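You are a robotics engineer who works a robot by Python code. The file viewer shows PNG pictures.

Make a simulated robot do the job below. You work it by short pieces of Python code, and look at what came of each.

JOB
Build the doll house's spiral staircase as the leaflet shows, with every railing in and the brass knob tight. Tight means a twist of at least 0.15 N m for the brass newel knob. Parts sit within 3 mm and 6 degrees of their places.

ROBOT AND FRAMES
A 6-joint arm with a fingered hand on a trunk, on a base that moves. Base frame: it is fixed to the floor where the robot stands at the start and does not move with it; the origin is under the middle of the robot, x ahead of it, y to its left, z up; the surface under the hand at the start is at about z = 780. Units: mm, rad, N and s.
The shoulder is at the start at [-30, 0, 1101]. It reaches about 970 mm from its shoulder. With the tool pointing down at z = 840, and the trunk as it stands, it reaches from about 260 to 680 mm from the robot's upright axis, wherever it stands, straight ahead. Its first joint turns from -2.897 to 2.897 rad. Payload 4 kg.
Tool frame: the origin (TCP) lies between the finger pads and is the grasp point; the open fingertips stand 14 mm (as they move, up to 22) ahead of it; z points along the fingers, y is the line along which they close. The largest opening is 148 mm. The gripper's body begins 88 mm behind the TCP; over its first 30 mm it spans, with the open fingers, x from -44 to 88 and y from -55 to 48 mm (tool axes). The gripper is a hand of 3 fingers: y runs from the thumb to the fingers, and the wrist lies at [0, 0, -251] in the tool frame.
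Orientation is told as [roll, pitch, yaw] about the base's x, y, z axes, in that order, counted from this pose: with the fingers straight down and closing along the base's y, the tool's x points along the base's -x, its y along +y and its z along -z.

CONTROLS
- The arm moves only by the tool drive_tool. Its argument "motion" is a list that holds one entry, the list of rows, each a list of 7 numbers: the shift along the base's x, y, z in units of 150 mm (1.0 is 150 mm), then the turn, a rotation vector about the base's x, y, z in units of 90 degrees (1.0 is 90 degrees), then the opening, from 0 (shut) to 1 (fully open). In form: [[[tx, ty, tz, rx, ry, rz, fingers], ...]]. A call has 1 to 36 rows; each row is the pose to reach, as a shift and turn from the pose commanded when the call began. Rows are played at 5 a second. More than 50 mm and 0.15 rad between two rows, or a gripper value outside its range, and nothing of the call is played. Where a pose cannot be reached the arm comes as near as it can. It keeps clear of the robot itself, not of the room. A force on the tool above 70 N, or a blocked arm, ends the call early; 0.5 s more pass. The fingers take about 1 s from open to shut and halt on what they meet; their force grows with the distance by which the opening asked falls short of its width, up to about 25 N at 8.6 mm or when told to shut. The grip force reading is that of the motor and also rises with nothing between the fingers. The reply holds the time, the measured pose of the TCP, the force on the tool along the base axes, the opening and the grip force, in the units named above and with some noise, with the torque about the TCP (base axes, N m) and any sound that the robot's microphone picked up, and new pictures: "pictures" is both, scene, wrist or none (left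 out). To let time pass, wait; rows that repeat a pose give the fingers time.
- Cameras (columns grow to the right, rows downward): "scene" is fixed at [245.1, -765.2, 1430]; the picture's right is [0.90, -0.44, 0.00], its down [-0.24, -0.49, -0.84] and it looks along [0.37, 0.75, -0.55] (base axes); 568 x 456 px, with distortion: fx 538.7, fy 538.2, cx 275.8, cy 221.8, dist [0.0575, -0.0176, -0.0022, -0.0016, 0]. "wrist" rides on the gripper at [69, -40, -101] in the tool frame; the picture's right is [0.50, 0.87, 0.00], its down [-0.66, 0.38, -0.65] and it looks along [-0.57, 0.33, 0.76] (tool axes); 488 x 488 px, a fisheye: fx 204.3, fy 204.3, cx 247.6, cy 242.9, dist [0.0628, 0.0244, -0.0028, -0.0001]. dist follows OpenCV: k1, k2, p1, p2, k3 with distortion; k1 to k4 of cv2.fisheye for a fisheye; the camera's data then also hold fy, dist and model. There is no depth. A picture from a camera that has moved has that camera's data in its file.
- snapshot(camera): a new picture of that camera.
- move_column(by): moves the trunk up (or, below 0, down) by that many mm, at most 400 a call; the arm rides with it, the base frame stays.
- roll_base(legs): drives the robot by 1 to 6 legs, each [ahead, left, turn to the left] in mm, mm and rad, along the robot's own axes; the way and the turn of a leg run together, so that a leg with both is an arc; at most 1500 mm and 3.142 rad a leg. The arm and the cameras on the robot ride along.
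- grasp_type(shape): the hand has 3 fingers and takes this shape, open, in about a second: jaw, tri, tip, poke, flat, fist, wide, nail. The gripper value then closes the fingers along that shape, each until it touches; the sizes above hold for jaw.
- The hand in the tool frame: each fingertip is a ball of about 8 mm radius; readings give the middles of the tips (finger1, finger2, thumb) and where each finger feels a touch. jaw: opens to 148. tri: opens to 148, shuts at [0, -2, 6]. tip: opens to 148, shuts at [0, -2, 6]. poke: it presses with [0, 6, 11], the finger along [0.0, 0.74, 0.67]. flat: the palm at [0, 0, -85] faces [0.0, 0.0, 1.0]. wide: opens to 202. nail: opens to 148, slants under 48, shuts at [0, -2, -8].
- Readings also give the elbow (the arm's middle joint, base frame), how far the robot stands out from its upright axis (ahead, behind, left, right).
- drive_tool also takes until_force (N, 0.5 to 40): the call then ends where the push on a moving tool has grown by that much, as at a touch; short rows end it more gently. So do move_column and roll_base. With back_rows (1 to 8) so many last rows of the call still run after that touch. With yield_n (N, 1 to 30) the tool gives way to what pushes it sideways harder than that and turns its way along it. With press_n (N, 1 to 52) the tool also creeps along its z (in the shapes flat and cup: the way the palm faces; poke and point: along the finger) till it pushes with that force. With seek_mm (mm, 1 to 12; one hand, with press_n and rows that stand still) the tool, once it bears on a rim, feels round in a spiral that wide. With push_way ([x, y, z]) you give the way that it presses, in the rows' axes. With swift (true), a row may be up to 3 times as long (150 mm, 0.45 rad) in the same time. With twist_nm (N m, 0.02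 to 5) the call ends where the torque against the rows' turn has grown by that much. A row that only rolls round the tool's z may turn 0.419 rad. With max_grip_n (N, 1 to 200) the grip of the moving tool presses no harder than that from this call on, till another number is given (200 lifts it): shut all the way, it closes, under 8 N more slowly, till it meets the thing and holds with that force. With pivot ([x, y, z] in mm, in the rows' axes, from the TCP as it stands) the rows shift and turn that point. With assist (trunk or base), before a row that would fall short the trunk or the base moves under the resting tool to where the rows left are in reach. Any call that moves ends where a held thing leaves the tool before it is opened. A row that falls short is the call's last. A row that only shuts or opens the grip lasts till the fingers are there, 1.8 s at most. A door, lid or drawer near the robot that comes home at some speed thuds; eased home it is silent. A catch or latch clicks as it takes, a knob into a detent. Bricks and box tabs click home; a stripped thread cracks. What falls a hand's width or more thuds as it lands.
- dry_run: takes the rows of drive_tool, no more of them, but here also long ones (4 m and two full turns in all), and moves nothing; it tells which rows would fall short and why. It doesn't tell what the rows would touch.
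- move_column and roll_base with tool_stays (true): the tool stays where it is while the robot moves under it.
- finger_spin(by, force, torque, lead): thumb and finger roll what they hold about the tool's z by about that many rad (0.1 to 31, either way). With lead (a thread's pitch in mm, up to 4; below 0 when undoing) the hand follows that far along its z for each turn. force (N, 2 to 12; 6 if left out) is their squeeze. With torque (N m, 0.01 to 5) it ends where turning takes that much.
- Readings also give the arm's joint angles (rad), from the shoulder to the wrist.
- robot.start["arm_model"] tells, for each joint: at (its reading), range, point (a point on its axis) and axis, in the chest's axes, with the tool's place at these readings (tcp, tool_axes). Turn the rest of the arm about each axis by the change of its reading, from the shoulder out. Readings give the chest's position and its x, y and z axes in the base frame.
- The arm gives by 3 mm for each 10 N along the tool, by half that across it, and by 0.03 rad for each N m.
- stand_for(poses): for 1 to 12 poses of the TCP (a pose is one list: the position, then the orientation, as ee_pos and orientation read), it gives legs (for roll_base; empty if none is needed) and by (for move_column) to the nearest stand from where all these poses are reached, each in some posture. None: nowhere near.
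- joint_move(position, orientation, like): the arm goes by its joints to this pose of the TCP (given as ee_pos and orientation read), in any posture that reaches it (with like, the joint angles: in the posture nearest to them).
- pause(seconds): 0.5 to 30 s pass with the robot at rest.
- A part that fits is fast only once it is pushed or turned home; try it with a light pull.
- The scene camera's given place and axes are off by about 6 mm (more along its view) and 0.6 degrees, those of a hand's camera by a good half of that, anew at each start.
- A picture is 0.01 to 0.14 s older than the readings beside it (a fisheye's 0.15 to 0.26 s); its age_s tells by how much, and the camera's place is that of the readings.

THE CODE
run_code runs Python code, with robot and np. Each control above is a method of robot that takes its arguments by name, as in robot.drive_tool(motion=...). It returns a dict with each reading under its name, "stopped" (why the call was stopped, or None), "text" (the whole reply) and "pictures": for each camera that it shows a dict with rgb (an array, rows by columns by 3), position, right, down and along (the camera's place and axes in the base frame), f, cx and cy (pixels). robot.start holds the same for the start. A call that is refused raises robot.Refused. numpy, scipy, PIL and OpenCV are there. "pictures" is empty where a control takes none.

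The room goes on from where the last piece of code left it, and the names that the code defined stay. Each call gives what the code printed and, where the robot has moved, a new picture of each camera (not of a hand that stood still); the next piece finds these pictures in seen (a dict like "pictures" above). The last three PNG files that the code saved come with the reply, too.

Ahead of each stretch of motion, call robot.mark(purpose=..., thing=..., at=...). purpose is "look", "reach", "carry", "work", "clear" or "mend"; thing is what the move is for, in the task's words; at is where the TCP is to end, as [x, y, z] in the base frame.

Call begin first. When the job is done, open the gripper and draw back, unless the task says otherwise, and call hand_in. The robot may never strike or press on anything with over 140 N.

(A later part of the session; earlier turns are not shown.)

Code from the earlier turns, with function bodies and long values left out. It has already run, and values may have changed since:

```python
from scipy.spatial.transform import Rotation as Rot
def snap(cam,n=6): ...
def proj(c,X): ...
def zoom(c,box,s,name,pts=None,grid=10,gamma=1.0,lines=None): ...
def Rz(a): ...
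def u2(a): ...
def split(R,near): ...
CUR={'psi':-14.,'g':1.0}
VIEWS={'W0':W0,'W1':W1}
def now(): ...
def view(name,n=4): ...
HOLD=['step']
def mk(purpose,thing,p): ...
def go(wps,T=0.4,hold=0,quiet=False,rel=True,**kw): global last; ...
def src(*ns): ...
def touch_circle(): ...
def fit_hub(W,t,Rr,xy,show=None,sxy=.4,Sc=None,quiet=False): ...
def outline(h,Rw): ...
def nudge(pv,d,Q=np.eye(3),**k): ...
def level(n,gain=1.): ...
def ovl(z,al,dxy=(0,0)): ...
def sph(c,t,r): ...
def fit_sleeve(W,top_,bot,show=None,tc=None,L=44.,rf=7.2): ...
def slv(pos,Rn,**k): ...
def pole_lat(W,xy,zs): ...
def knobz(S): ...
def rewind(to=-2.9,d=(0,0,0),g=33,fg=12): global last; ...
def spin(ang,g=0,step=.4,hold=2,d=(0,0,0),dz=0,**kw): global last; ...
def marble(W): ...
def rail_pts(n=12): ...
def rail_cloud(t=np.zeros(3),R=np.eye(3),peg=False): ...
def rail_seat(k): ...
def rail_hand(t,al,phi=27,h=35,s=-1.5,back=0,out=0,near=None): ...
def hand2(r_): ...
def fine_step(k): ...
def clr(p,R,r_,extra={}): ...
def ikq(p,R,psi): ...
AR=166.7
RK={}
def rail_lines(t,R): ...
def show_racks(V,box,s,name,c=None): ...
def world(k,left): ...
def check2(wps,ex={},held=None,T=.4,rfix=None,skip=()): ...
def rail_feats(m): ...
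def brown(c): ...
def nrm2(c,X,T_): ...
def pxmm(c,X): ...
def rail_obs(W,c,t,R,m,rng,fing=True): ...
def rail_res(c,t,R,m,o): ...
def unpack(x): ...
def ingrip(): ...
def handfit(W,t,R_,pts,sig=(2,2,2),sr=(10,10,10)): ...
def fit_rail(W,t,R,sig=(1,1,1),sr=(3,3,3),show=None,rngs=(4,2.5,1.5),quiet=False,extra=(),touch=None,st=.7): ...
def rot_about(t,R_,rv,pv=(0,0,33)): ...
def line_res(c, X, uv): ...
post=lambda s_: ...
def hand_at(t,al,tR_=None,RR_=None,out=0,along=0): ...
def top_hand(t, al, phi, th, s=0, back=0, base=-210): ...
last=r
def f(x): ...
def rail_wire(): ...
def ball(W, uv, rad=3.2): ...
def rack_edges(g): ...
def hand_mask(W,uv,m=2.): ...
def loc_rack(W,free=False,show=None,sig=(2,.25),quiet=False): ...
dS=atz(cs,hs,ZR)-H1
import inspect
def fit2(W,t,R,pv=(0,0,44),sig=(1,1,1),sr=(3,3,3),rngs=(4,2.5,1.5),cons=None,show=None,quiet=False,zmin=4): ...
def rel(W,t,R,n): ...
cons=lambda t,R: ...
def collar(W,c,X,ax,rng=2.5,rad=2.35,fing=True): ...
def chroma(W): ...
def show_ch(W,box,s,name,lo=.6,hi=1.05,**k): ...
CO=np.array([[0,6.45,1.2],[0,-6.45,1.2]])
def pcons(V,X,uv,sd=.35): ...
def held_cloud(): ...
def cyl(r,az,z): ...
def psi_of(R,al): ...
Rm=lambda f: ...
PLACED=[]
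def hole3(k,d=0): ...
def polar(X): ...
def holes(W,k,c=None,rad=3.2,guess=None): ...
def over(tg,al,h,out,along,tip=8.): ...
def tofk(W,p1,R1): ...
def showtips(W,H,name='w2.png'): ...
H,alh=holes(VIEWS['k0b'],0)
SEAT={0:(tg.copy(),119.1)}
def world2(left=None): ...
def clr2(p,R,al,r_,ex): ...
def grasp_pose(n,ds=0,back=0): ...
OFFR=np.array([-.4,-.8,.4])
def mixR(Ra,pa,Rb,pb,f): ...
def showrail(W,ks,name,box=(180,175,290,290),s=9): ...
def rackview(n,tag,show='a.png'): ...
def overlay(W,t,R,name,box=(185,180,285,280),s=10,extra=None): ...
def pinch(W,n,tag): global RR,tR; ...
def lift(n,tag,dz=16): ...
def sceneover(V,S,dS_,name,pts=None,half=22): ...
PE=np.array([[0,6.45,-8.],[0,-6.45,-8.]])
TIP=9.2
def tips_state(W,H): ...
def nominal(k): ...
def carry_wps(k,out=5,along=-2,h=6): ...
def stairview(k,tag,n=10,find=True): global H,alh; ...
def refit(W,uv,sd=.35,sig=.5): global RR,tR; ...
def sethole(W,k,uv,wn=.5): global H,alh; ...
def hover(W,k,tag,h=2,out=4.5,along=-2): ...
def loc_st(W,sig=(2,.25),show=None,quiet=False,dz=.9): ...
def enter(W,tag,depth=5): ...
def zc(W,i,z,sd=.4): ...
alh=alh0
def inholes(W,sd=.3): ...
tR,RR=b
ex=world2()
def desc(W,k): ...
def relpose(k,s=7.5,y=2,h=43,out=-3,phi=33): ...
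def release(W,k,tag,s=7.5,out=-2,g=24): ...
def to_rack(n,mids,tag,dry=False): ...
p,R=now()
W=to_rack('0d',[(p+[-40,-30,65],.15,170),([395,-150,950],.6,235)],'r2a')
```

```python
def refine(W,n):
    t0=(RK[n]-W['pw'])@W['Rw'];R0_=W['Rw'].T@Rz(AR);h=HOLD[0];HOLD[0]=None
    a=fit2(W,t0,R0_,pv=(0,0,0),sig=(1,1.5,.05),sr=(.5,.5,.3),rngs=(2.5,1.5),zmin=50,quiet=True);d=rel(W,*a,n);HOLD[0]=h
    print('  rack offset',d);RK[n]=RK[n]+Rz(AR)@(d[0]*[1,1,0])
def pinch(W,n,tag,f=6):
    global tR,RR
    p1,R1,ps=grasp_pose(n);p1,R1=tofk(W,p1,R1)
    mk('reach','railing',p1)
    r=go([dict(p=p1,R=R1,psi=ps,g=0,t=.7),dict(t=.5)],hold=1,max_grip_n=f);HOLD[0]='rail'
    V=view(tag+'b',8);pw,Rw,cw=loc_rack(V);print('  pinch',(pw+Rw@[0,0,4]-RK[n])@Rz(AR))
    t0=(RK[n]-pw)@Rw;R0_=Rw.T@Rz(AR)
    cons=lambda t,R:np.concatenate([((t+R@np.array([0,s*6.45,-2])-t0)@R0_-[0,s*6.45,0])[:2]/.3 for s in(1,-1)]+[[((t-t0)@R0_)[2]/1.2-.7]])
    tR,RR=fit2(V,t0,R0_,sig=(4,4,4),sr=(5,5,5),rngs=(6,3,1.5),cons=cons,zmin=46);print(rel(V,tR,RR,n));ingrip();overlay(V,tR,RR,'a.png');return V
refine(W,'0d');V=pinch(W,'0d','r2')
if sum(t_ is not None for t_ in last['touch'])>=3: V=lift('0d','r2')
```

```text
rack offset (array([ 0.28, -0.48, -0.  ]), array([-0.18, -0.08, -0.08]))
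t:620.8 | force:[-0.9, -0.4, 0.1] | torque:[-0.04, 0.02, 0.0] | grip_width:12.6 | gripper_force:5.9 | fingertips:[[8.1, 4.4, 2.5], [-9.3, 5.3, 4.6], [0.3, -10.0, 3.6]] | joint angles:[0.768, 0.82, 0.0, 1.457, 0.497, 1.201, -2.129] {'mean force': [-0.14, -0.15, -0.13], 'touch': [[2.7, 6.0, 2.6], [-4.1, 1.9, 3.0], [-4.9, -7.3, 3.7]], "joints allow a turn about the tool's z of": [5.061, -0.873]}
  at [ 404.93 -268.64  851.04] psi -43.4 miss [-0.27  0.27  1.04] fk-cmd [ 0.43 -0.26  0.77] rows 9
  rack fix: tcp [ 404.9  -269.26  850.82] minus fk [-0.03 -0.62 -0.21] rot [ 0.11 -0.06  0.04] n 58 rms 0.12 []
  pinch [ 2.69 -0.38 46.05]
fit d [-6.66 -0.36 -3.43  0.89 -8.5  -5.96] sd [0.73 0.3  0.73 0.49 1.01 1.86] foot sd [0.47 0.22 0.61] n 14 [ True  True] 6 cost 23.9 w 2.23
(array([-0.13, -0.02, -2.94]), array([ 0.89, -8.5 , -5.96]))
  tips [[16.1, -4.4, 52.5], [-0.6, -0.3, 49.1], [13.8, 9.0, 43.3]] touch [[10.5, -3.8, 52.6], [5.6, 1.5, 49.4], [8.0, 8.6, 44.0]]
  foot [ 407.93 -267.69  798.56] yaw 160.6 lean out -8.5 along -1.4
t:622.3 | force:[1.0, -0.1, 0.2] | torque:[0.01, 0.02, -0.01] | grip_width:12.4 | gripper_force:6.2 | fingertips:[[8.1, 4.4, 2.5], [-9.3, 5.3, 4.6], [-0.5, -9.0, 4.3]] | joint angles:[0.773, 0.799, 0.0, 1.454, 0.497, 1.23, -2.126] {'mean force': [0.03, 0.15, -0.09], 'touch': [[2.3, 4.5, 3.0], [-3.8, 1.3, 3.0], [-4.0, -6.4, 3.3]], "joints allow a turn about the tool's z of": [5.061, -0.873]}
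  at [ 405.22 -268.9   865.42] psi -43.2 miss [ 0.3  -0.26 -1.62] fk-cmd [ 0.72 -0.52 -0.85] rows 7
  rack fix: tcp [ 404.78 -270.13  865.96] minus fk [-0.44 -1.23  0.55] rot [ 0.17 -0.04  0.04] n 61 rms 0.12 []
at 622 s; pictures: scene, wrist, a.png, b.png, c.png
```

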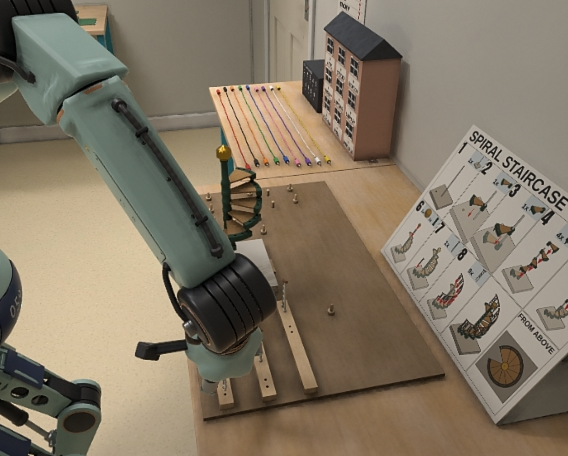

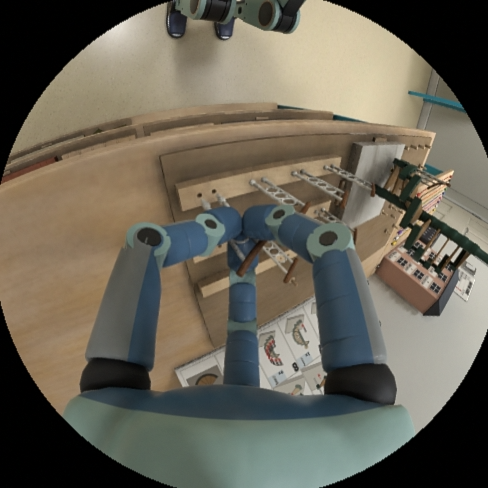

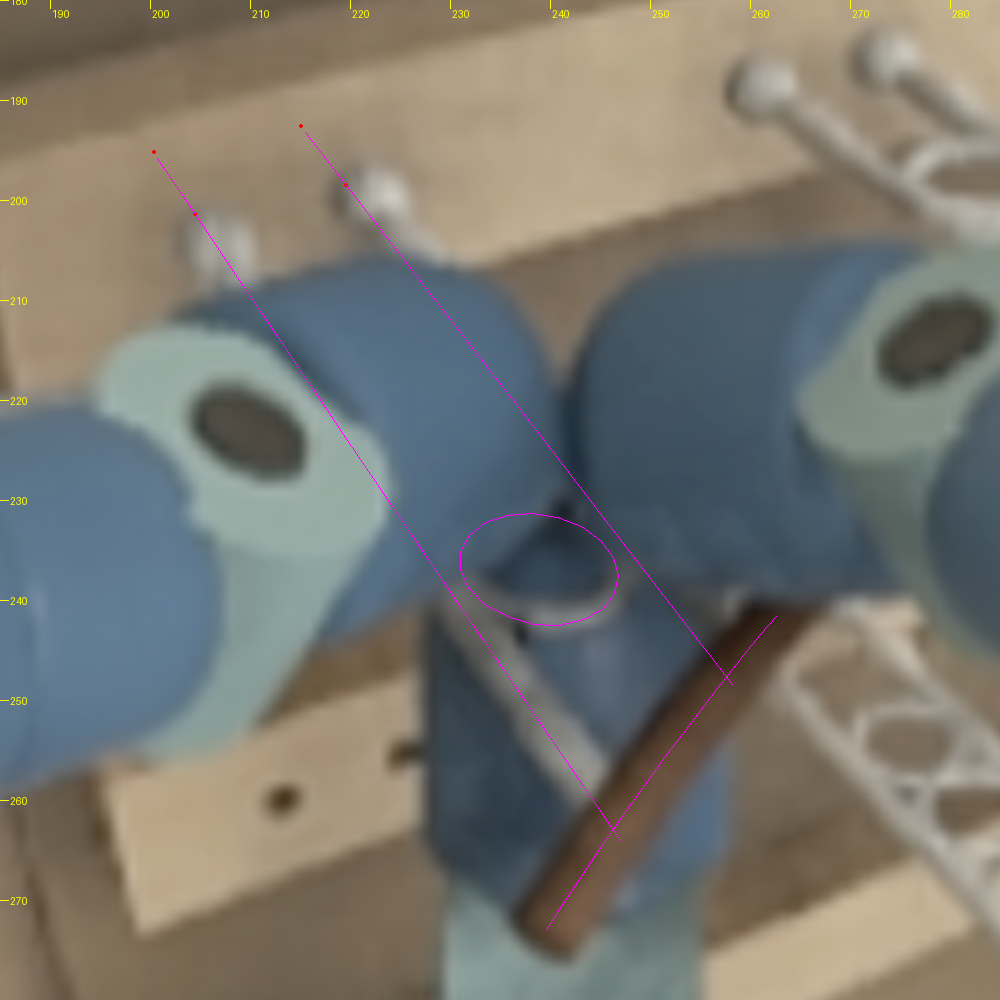

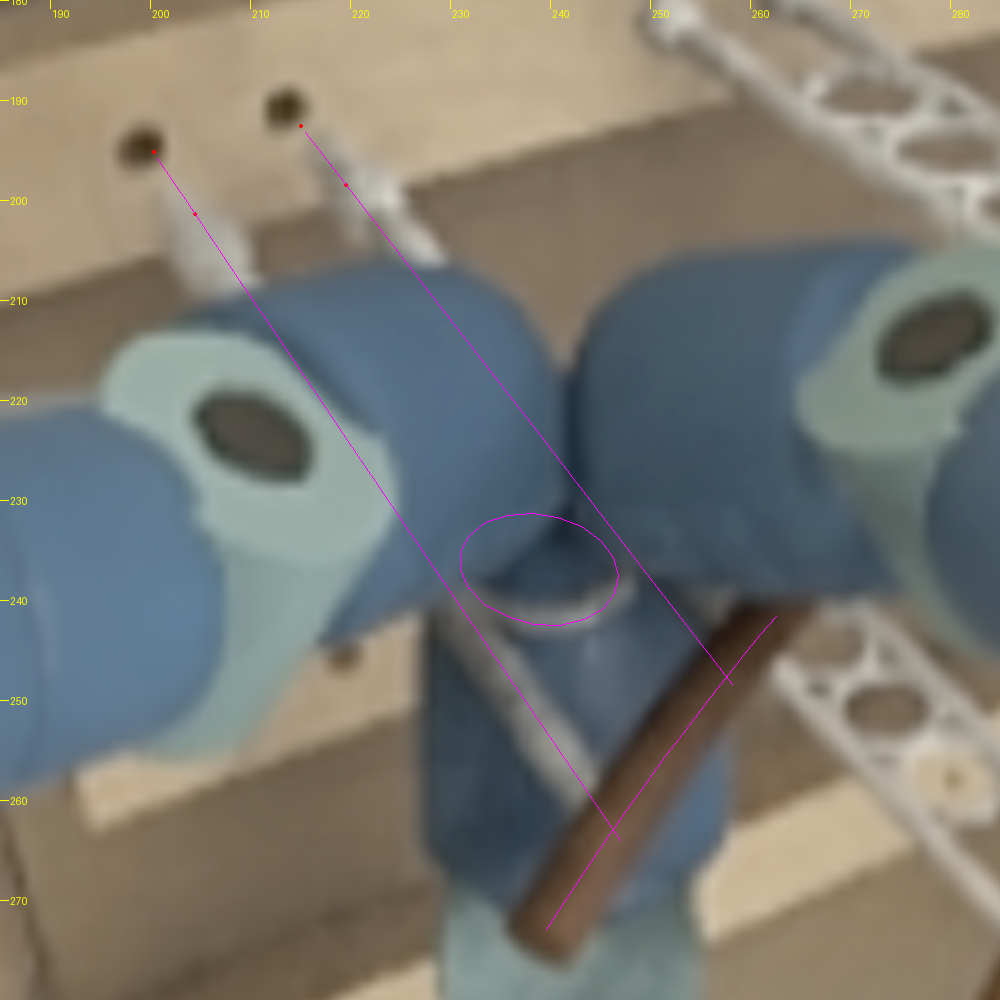

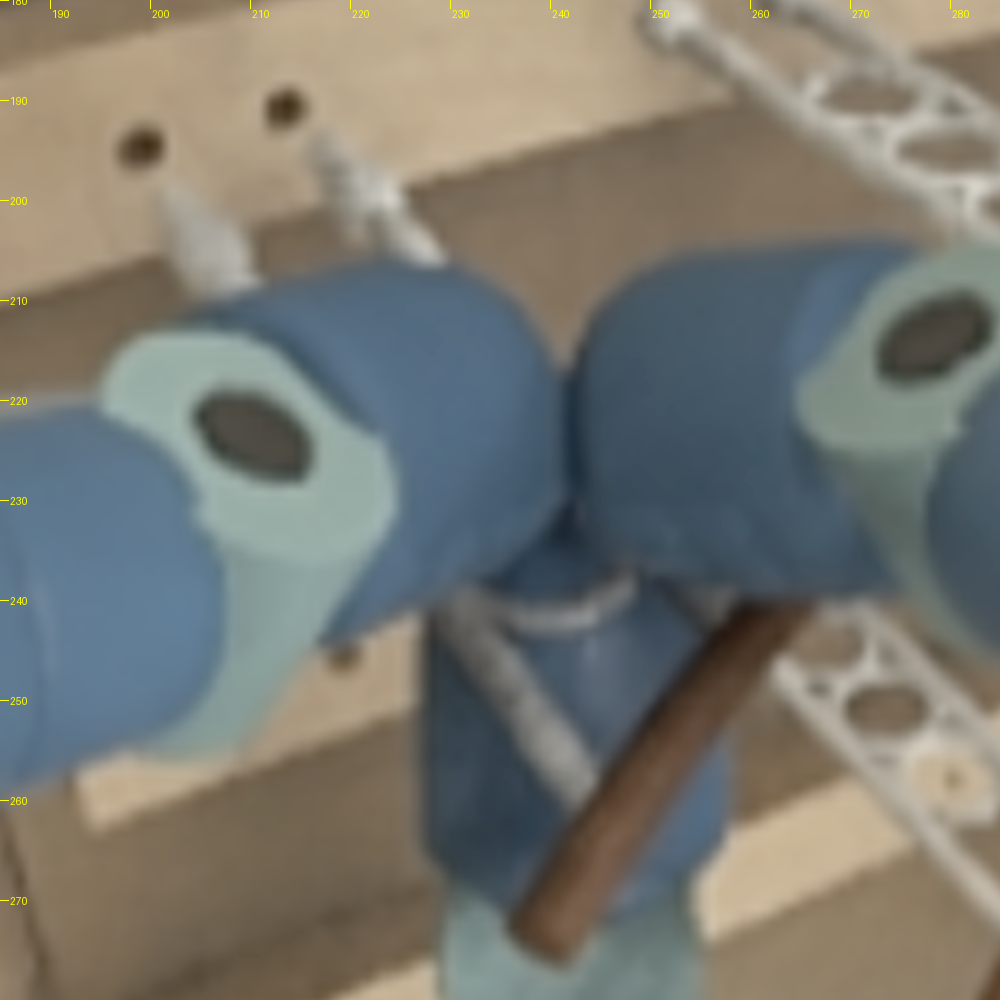

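```python
src=inspect.getsource(fit2).replace("for k in(3,): o['oke']&=~isfinger(W,o['qe']+k*o['te'])|np.array([PHI<0,PHI>0])","o['oke'][0]=False")
exec(src)
def fitrack(V,n,uv):
    t0=(RK[n]-V['pw'])@V['Rw'];R0_=V['Rw'].T@Rz(AR);pc=pcons(V,CO,uv,.45)
    cons=lambda t,R:np.concatenate([((t+R@np.array([0,s*6.45,-2])-t0)@R0_-[0,s*6.45,0])[:2]/.3 for s in(1,-1)]+[[((t-t0)@R0_)[2]/1.2-.7],pc(t,R)])
    a=fit2(V,t0,R0_,sig=(4,4,4),sr=(5,5,5),rngs=(5,3,1.5),cons=cons,zmin=46);print(rel(V,*a,n));return a
tR,RR=fitrack(VIEWS['r2b'],'0d',[(206.5,204.3),(222.2,199.5)])
pc=pcons(V,np.r_[CO,PE],[(206,204.3),(221.7,199.5),(202.5,199.8),(217.3,194.8)],.45)
tR,RR=fit2(V,tR,RR,sig=(.4,.4,.4),sr=(5,5,5),rngs=(3,1.5),cons=pc,zmin=46);ingrip();overlay(V,tR,RR,'b.png')
S=snap('scene',16);sceneover(V,S,dS,'s.png',RK['0d']+(CO-[0,0,1.2])@Rz(AR).T)
k=2;ex=world2();OFFS=np.array([0,.8,1.3])
p,R,ps0,p1,R1,ps1,er,et=carry_wps(k,out=-1,along=0,h=6)
wps=[dict(p=p+[0,0,62],v=160),dict(p=[400,-160,955],v=235,**mixR(R,ps0,R1,ps1,.5)),dict(p=p1+42*er+25*et+[0,0,42],v=235,**mixR(R,ps0,R1,ps1,1)),dict(p=p1+9*er+[0,0,20]-1.5*et,v=140),dict(p=p1+[0,0,7]-1.5*et,v=60),dict(p=p1-1*et,v=40)]
check2(wps,ex,held=held_cloud(),rfix=9)
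```

```text
fit d [-2.09  1.3   1.33 -1.8  -2.68  2.94] sd [0.54 0.23 0.54 0.25 0.55 0.98] foot sd [0.27 0.17 0.52] n 13 [False  True] 6 cost 7.5 w 2.06
(array([ 0.  , -0.03,  1.4 ]), array([-1.8 , -2.68,  2.94]))
fit d [ 0.03  0.28 -0.07 -0.08  0.38  3.5 ] sd [0.3  0.13 0.26 0.17 0.3  0.89] foot sd [0.28 0.18 0.26] n 12 [False  True] 6 cost 4.2 w 2.04
  tips [[8.8, -9.3, 49.4], [-6.1, -1.5, 44.4], [9.2, 4.0, 40.3]] touch [[4.0, -6.4, 47.8], [0.8, -0.9, 45.2], [4.9, 4.5, 41.6]]
  foot [ 408.58 -267.82  817.23] yaw 173.3 lean out -2.0 along 2.5
rows 14 {'Rk0c': (5.8, 2.5, 203), 's3': (4.1, 13.0, 182), 'R1': (4.8, 13.0, 0), 's2': (1.2, 13.0, 203)} J5 0.48..0.66 J6min 0.90 J7 -2.12..-1.95 J4min 1.46 err 0.0 maxdq 0.14
at 622 s; pictures: b.png, s.png
```

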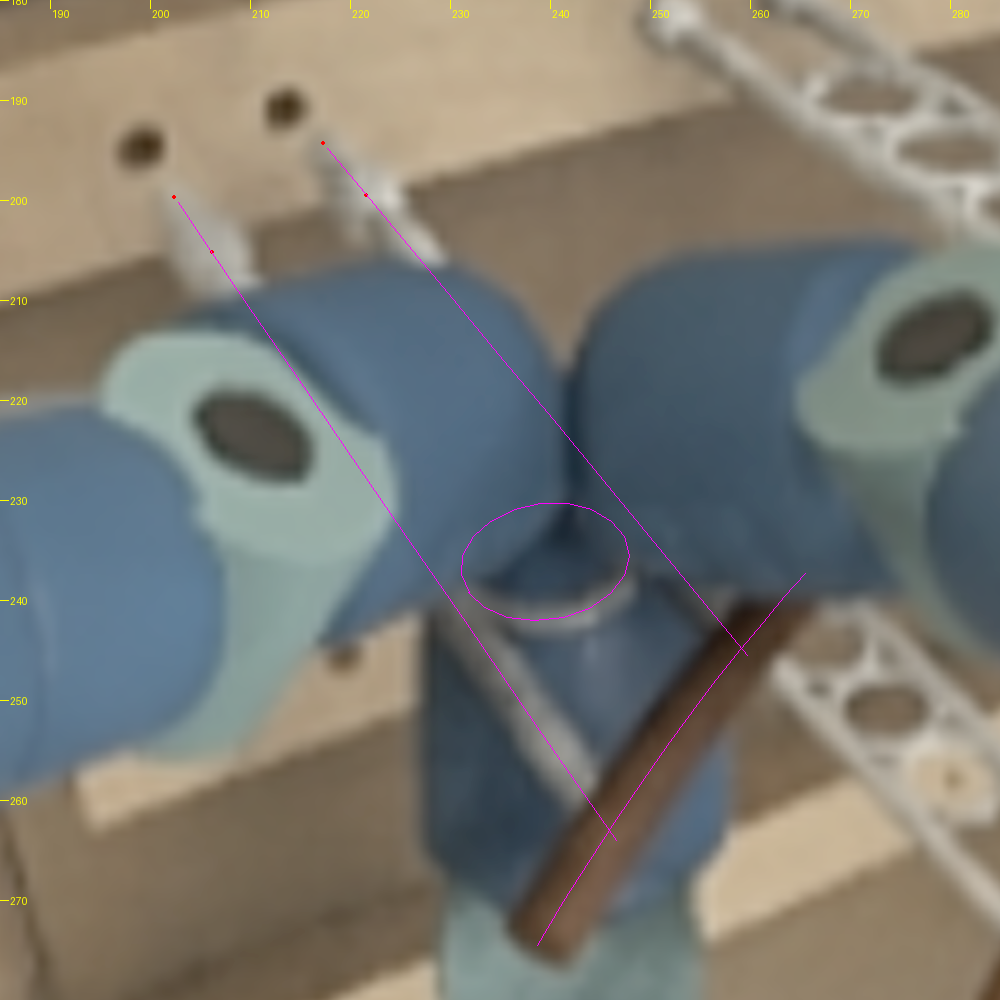

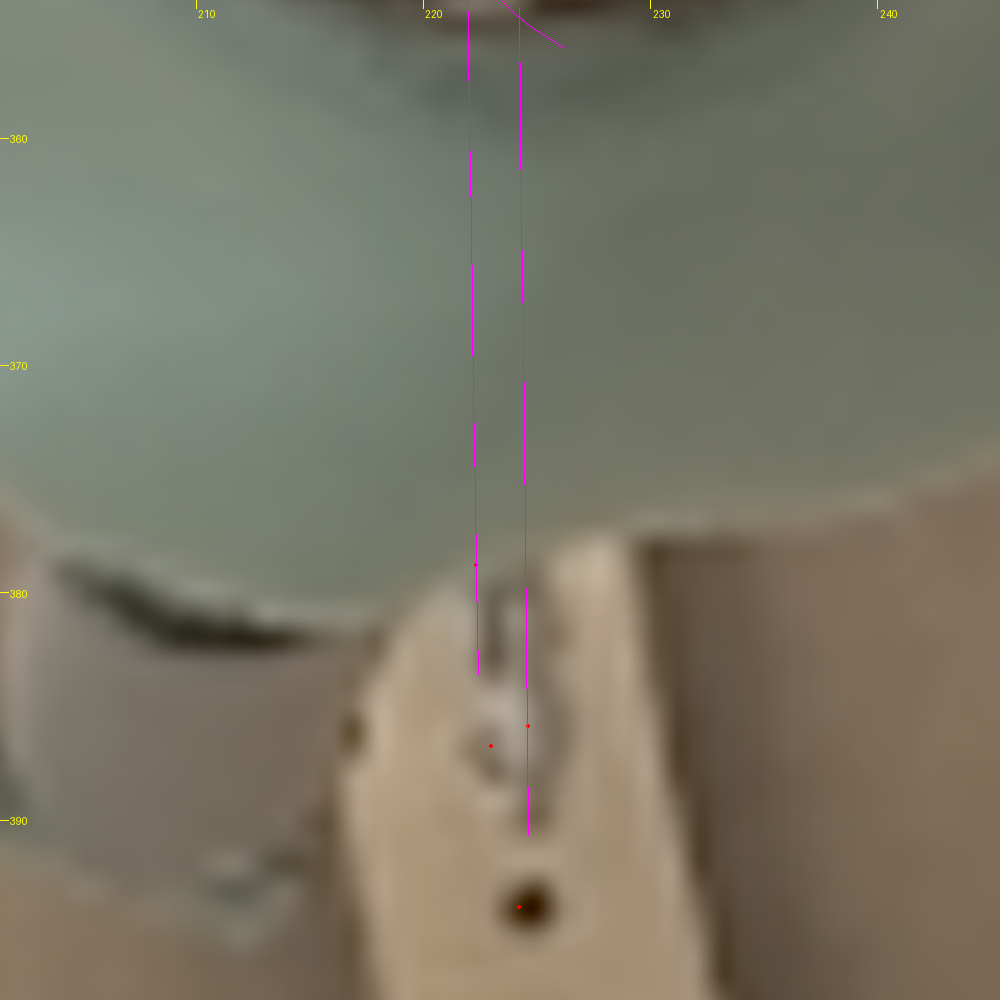

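```python
pc=pcons(V,np.r_[CO,PE],[(206,204.3),(221.7,199.5),(202.5,199.8),(217.3,194.8)],.2)
tR,RR=fit2(V,tR,RR,sig=(.4,.4,.4),sr=(5,5,5),rngs=(3,1.5),cons=pc,zmin=46);ingrip()
tg,al=nominal(k)
for out in(-1,1):
  for along in(0,2):
    p1,R1=over(tg,al,-TIP,out,along,TIP);print(out,along,clr2(p1,R1,al,10,ex),psi_of(R1,al)-al,np.degrees(np.arcsin(-R1[:,2]@Rz(al)))[:2])
```

```text
fit d [ 0.04  0.03  0.05  0.    0.07 -0.39] sd [0.29 0.1  0.25 0.1  0.21 0.71] foot sd [0.2  0.1  0.25] n 12 [False  True] 6 cost 8.5 w 2.04
  tips [[8.8, -9.2, 49.3], [-6.2, -1.6, 44.4], [9.1, 4.0, 40.3]] touch [[4.0, -6.4, 47.8], [0.7, -0.9, 45.2], [4.9, 4.5, 41.6]]
  foot [ 408.59 -267.85  817.28] yaw 172.9 lean out -2.0 along 2.5
-1 0 {'R1': (-1.0, 1)} -215.73964254527914 [ 3.95 27.66]
-1 2 {'R1': (0.1, 1)} -215.8481682999639 [ 3.97 29.65]
1 0 {'R1': (0.9, 1)} -215.24621863430056 [ 5.72 27.66]
1 2 {'R1': (1.8, 1)} -215.31761951838436 [ 5.7  29.65]
at 622 s; pictures: none, as the robot has not moved
```

```python
def carry(k,mids,out=1,along=2,h=5,dry=False,rise=64):
    p,R,ps0,p1,R1,ps1,er,et=carry_wps(k,out=out,along=along,h=h)
    wps=[dict(p=p+[0,0,rise],v=150)]+[dict(p=np.array(q,float),v=v_,**mixR(R,ps0,R1,ps1,f)) for q,f,v_ in mids]+[dict(p=p1+42*er+22*et+[0,0,42],v=235,**mixR(R,ps0,R1,ps1,1)),dict(p=p1+10*er+[0,0,20]-1*et,v=140),dict(p=p1+2*er+[0,0,7]-1*et,v=60),dict(p=p1-.5*et,v=40)]
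    res=check2(wps,world2(),held=held_cloud(),rfix=9)
    if dry or min([v[0] for kk,v in res.items() if kk!=f's{k}']+[9])<2: print('not run');return None
    mk('carry','railing',p1-[0,0,14]);go(wps,hold=3);return stairview(k,f'k{k}a')
W=carry(2,[([395,-165,955],.5,235)])
```

```text
rows 14 {'Rk0c': (7.6, 2.9, 203), 's3': (3.4, 13.0, 182), 'R1': (6.8, 13.0, 1), 's2': (-0.0, 13.0, 177)} J5 0.48..0.71 J6min 0.91 J7 -2.13..-2.03 J4min 1.46 err 0.0 maxdq 0.15
t:625.8 | force:[-0.5, 0.4, 0.3] | torque:[-0.01, -0.04, -0.01] | grip_width:12.1 | gripper_force:6.2 | fingertips:[[8.1, 4.4, 2.5], [-9.3, 5.3, 4.6], [-0.5, -9.0, 4.3]] | joint angles:[0.33, 0.358, 0.0, 2.065, 0.712, 0.911, -2.047] {'mean force': [0.32, 0.0, -0.26], 'touch': [[1.5, 4.0, 3.0], [-4.1, 1.4, 2.5], [-4.5, -6.2, 3.9]], "joints allow a turn about the tool's z of": [5.061, -0.873]}
  at [459.65  -1.73 924.36] psi -36.8 miss [-0.46  1.21  1.34] fk-cmd [0.12 0.8  0.66] rows 17
  stair fix: tcp [459.43  -2.77 925.77] minus fk [-0.22 -1.03  1.41] rot [ 0.09 -0.14  0.03] n [16  0 13 35] rms 0.13
  holes 2 [[56.82, 4.0], [56.7, -8.8]] sep 12.66 al 178.5
  tips-holes (out,along,up) [[0.64, -0.12, 6.25], [0.67, -0.35, 6.7]] lean out 1.2 along 2.0
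at 626 s; pictures: scene, wrist, b.png, c.png
```

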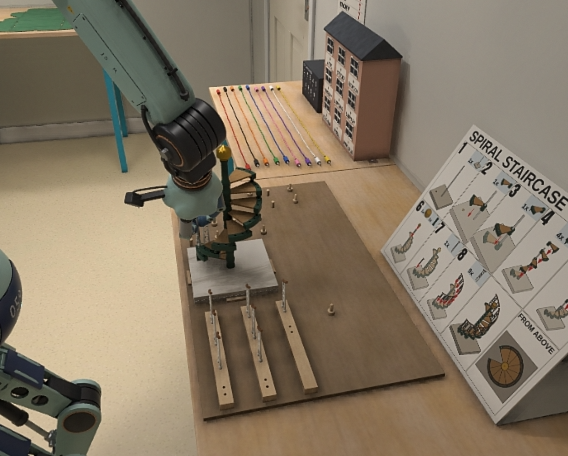

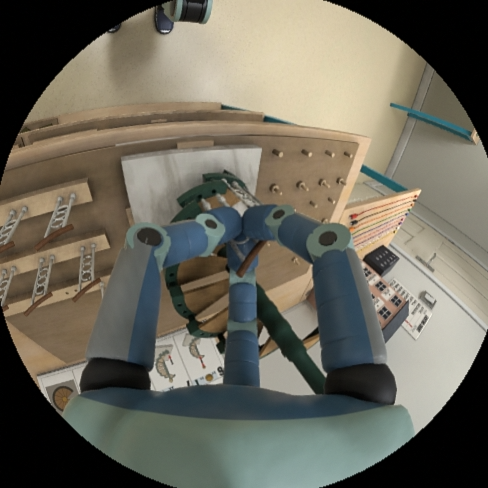

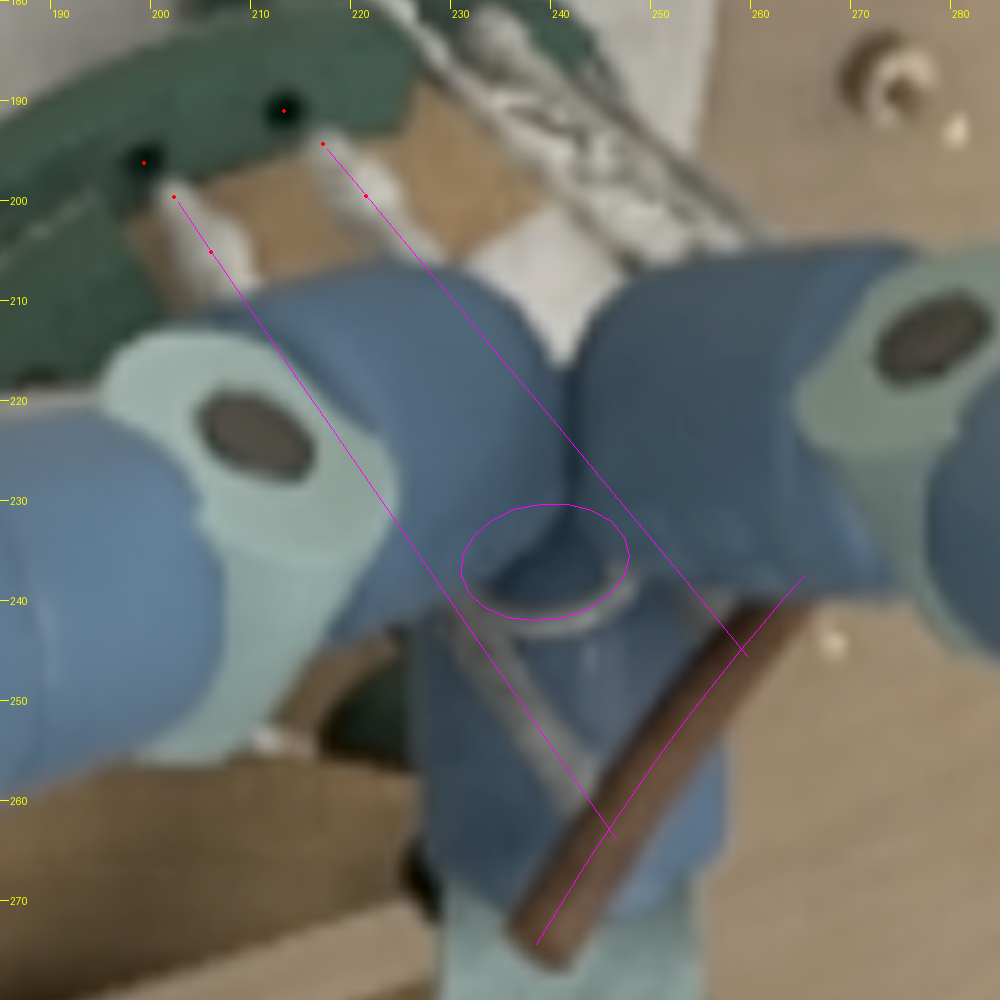

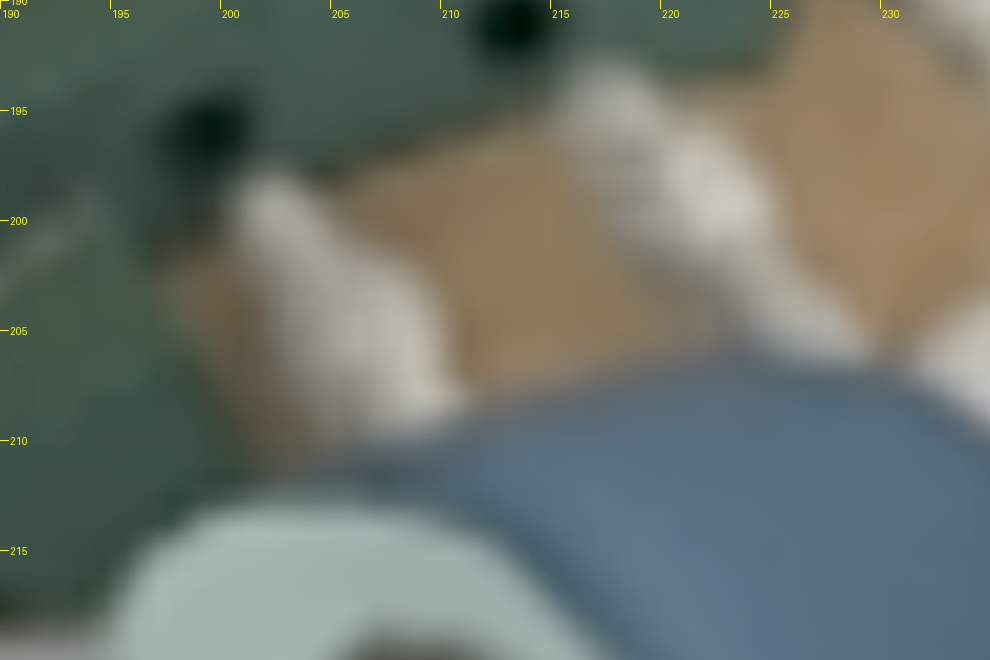

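```python
def lower(W,k,tag,h=1.6):
    e=tips_state(W,H).mean(0);p,R=now();d=-(Rz(alh)@[e[0],e[1],e[2]-h])
    mk('carry','railing',p+d-[0,0,h+TIP]);go([dict(p=p+d,v=12)],hold=2,quiet=True)
    W=view(tag,10);loc_st(W);tips_state(W,H);overlay(W,tR,RR,'c.png',box=(190,183,235,215),s=22,extra=proj(W['cw'],H));return W
W=lower(W,2,'k2b')
```

```text
tips-holes (out,along,up) [[0.64, -0.12, 6.25], [0.67, -0.35, 6.7]] lean out 1.2 along 2.0
  at [461.19  -2.   919.44] psi -36.7 miss [ 0.89 -0.01 -0.04] fk-cmd [0.98 0.62 0.49] rows 7
  stair fix: tcp [459.93  -2.42 921.22] minus fk [-1.25 -0.43  1.78] rot [ 0.09 -0.25 -0.03] n [15  0 13 36] rms 0.14
  tips-holes (out,along,up) [[0.0, -0.53, 1.72], [0.05, -0.77, 2.18]] lean out 1.4 along 2.0
at 627 s; pictures: scene, wrist, c.png
```

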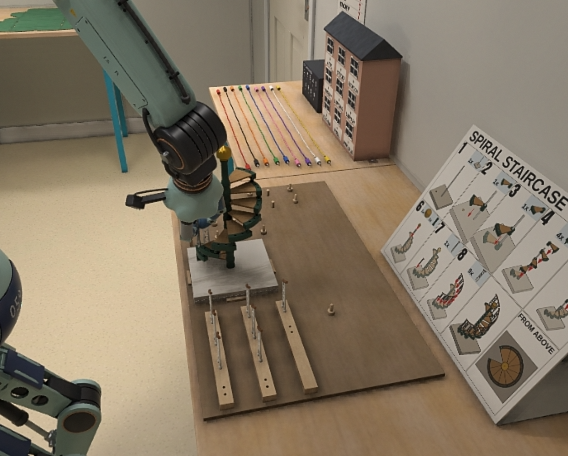

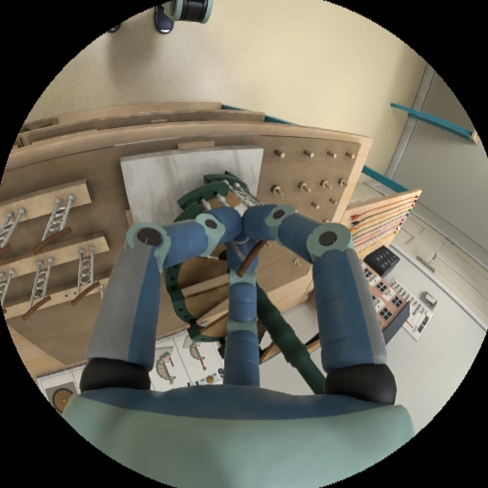

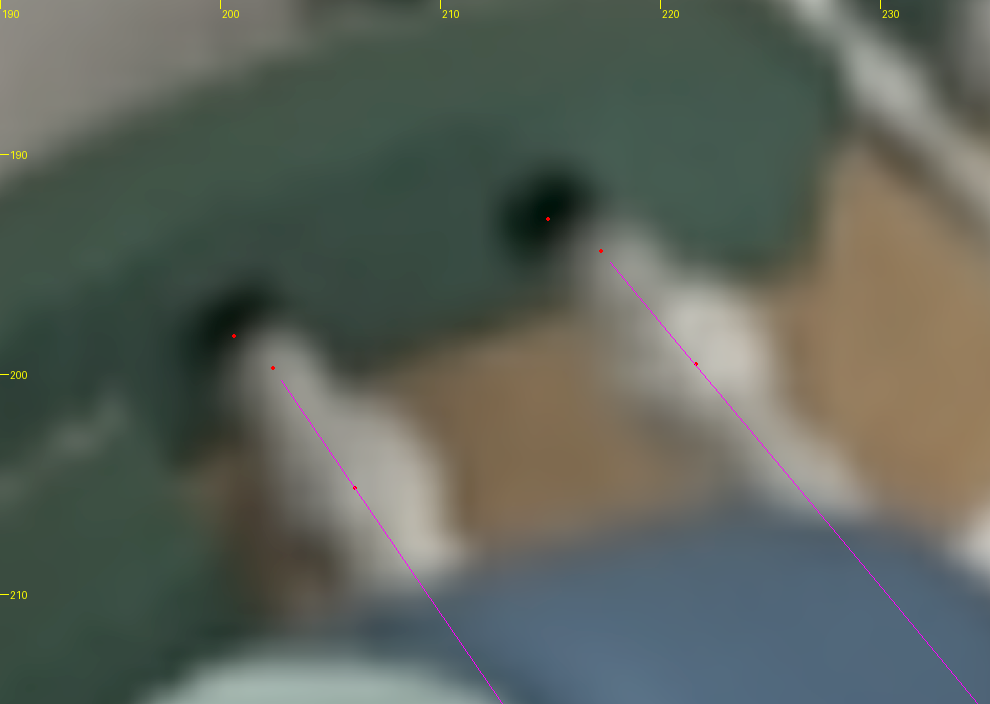

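```python
def insert(W,tag,inward=0,f=2):
    e=tips_state(W,H).mean(0);p,R=now();d=-(Rz(alh)@[e[0],e[1],0]);z=(W['Rw']@RR)[:,2];z=z/z[2]
    q=p+d-[0,0,e[2]];mk('work','railing',q-[0,0,TIP])
    r=go([dict(p=q+[0,0,min(e[2],1.3)],v=6),dict(p=q-[0,0,1.5],v=7),dict(p=q-5*z-inward*u2(alh),v=10),dict(p=q-5*z-inward*u2(alh)-[0,0,TIP-2.5],v=10)],hold=1,until_force=f)
    W=view(tag,10);loc_st(W);tips_state(W,H);overlay(W,tR,RR,'b.png',extra=proj(W['cw'],H));zoom(W,(190,185,235,220),22,'c.png',gamma=.7,grid=5,pts=proj(W['cw'],H+[0,0,1.2]));return W
W=insert(W,'k2c')
```

```text
tips-holes (out,along,up) [[0.0, -0.53, 1.72], [0.05, -0.77, 2.18]] lean out 1.4 along 2.0
t:630.2 | stopped:stopped in row 11: the force on the tool changed by as much as was asked; the commanded pose now lies on the row's line, as far along as the tool got | force:[0.4, 0.3, 1.4] | torque:[0.0, 0.0, -0.01] | grip_width:5.4 | gripper_force:5.6 | fingertips:[[4.3, 2.1, 2.5], [-4.4, 4.6, 4.4], [0.4, -6.9, 3.7]] | joint angles:[0.33, 0.401, 0.0, 2.061, 0.735, 0.88, -2.082] {'touch': [[2.4, 2.2, 2.7], [-3.0, 1.9, 3.1], None], "joints allow a turn about the tool's z of": [5.061, -0.873], 'stopped in row 11': "the force on the tool changed by as much as was asked; the commanded pose now lies on the row's line, as far along as the tool got"}
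  at [461.84  -3.93 906.55] psi -36.8 miss [ 0.51 -1.45  0.75] fk-cmd [0. 0. 0.] rows 11
  stair fix: tcp [460.49  -4.04 907.87] minus fk [-1.34 -0.12  1.33] rot [-0.01 -0.18  0.01] n [14  0 13 36] rms 0.12
  tips-holes (out,along,up) [[-0.52, 1.13, -11.63], [-0.48, 0.9, -11.19]] lean out 1.3 along 2.0
at 630 s; pictures: scene, wrist, b.png, c.png
```

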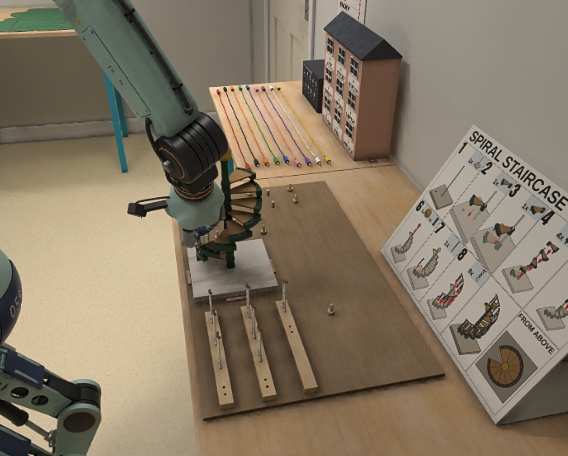

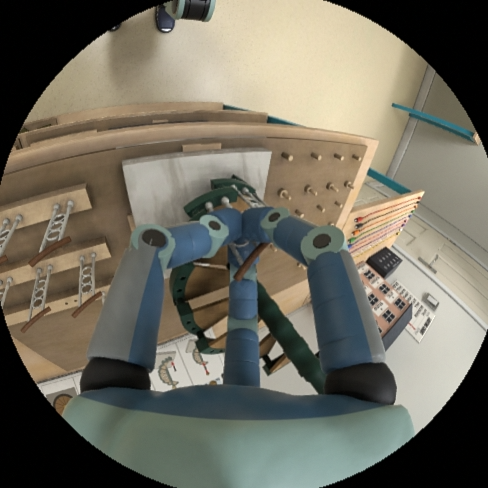

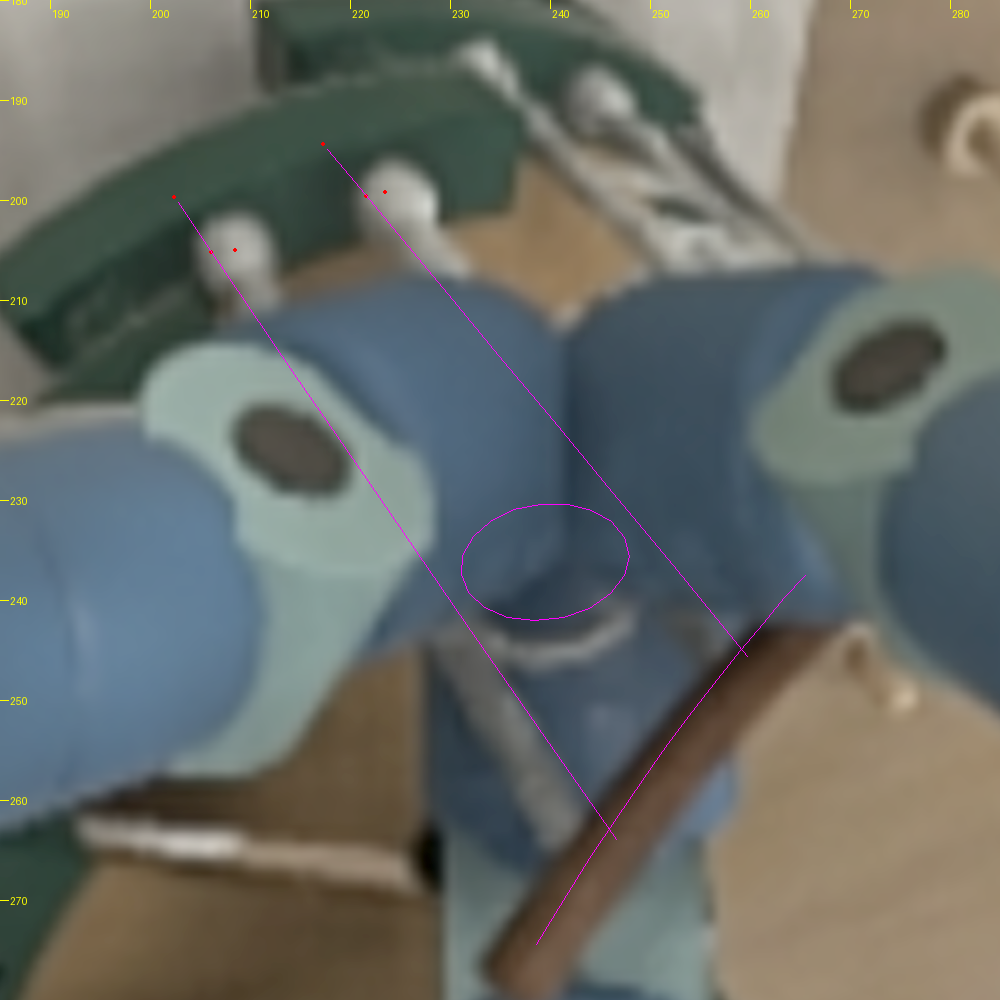

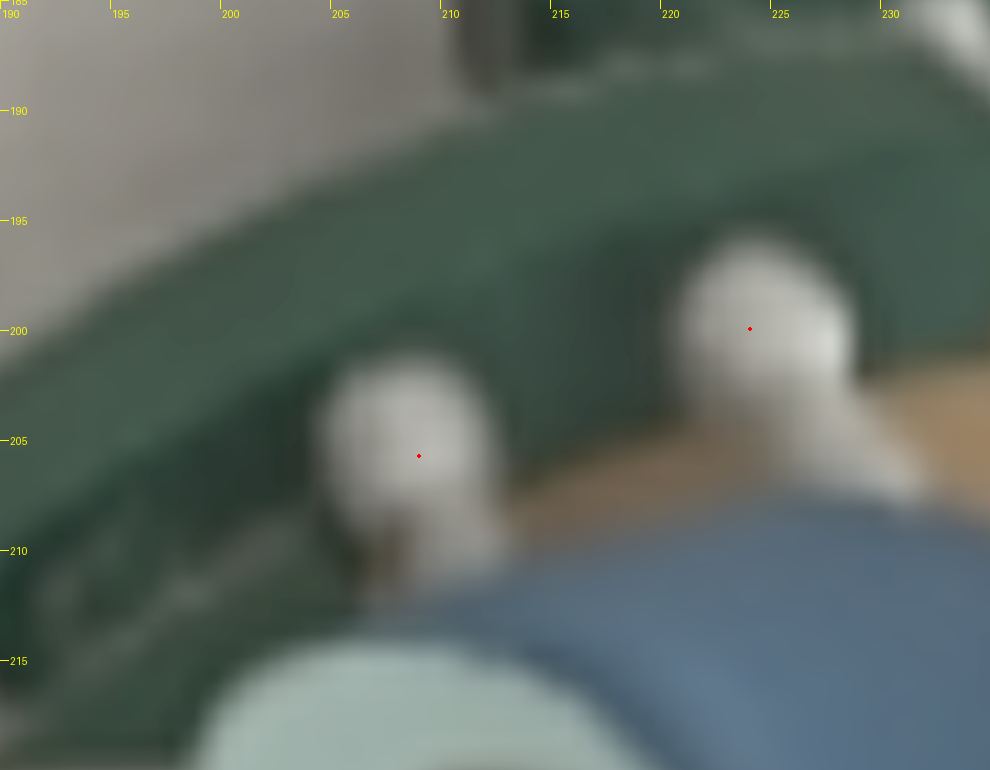

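```python
SEAT[2]=(H.mean(0).copy(),alh);PLACED.append(2);desc(W,2)
def relpose(k,s=7,y=1,h=44,out=0,phi=31,yaw=0):
    t,a=SEAT[k];p_,R_,ps=rail_hand(t,a+yaw,phi,h,s,0,out=out);return p_+y*u2(a+90),R_
def release(W,k,tag,s=7,out=2,g=24,yaw=-3,y=1,phi=30,h=44):
    p1,R1=tofk(W,*relpose(k,s=s,out=out,h=h,yaw=yaw,y=y,phi=phi));p,R=now();CUR['g']=min(10,last['grip_width'])/148
    mk('clear','railing',p1)
    Rm=Rot.from_rotvec(.3*Rot.from_matrix(R1@R.T).as_rotvec()).as_matrix()@R
    go([dict(p=p+.3*(p1-p)*[1,1,0],R=Rm,psi=CUR['psi'],g=14,t=.35),dict(p=p1,R=R1,psi=CUR['psi'],g=g,t=.5)],hold=2,quiet=True);HOLD[0]=None
    W=view(tag,10);loc_st(W);desc(W,k);showrail(W,[k-1,k],'a.png');return W
ex=world2();p1,R1=relpose(2,s=6.5,out=4,yaw=-4,y=1,phi=30);print([clr(p1-d*u2(alh),R1,20,ex) for d in(0,2.6)])
W=release(W,2,'k2d',s=6.5,out=4,yaw=-4)
```

```text
pinch [ 5.24  0.38 42.22] axis [ 5.91 29.64] psi-al -215.11036181688
[{'R1': (7.7, 1), 'R2': (4.2, 19)}, {'s5': (8.7, 24), 'R1': (5.1, 1), 'R2': (4.7, 1)}]
  at [460.66  -3.94 907.58] psi -34.7 miss [ 0.04  0.11 -0.75] fk-cmd [ 0.04  0.11 -0.75] rows 9
  stair fix: tcp [458.86  -4.65 909.11] minus fk [-1.79 -0.71  1.53] rot [ 0.06 -0.19 -0.07] n [13  0 13 36] rms 0.12
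  pinch [ 6.89  1.03 43.45] axis [ 5.33 29.68] psi-al -213.1246831721105
at 632 s; pictures: scene, wrist, a.png
```

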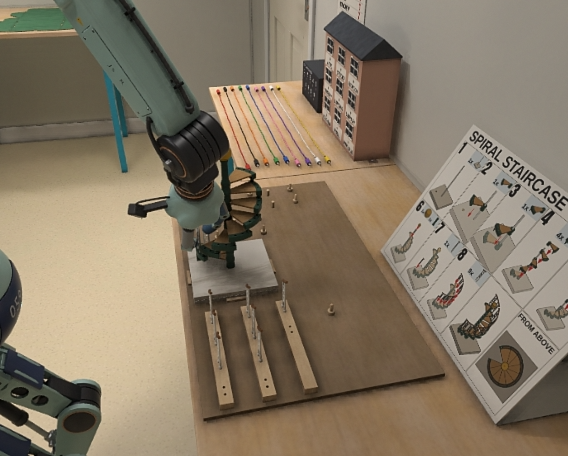

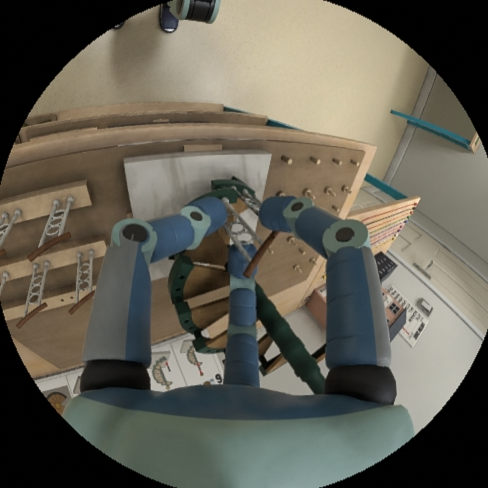

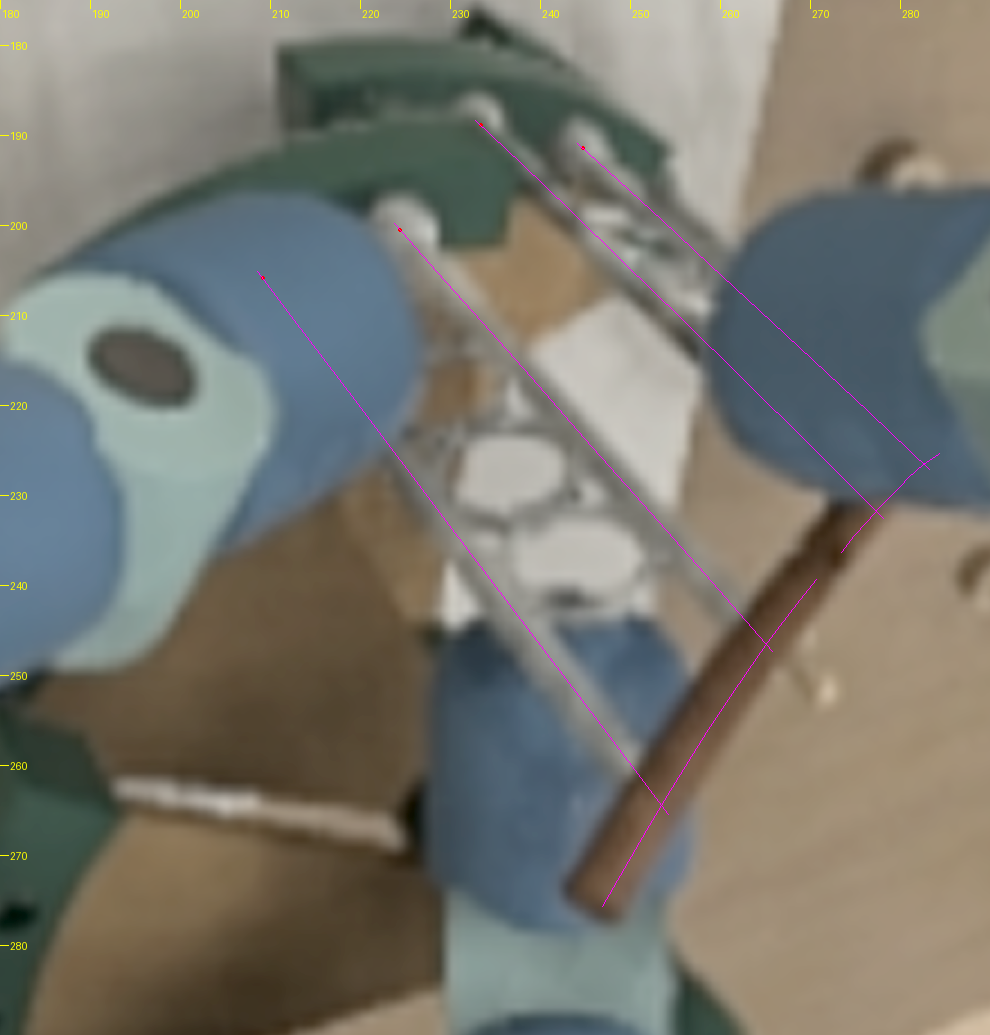

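```python
def to_rack(n,mids,tag,dry=False,back=30):
    p,R=now();ps0=CUR['psi'];pg,Rg,psg=grasp_pose(n,3);pg=pg-OFFR;zg=Rg[:,2];a=SEAT[PLACED[-1]][1];d=-R[:,2];d=d-(d@u2(a)+.04)*u2(a)
    w=[dict(p=p+back*d,g=26,v=70)]+[dict(p=np.array(q,float),g=30,v=v_,**mixR(R,ps0,Rg,psg,f)) for q,f,v_ in mids]+[dict(p=pg-60*zg,v=235,g=30,**mixR(R,ps0,Rg,psg,1)),dict(p=pg-28*zg,v=130),dict(p=pg,v=60)]
    res=check2(w,world2())
    if dry or min([v[0] for v in res.values()])<1.5: print('not run');return None
    mk('reach','railing',pg);go(w,hold=2,quiet=True);return rackview(n,tag)
p,R=now()
W=to_rack('1c',[(p+[-25,-45,60],.2,170),([440,-150,955],.6,235)],'r3a')
if W is not None: refine(W,'1c')
```

```text
rows 15 {'s5': (9.8, 0.0, 24), 'sleeve': (11.2, 0.0, 24), 'R1': (6.5, 0.0, 1), 'R2': (4.0, 2.2, 18), 'Rk1c': (7.2, 10.8, 19)} J5 0.51..0.72 J6min 0.90 J7 -2.10..-1.99 J4min 1.34 err 0.0 maxdq 0.15
  at [ 473.26 -233.47  851.26] psi -42.9 miss [-1.36  0.27  0.89] fk-cmd [-1.32  0.38  0.14] rows 17
  rack fix: tcp [ 472.84 -234.57  851.58] minus fk [-0.42 -1.09  0.32] rot [ 0.11 -0.05 -0.01] n 71 rms 0.16 []
  pinch [ 6.83 -0.18 46.82] axis [ 0.06 28.86]
  rack offset (array([ 0.21, -0.18, -0.  ]), array([-0.41, -0.04, -0.08]))
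at 636 s; pictures: scene, wrist, a.png
```

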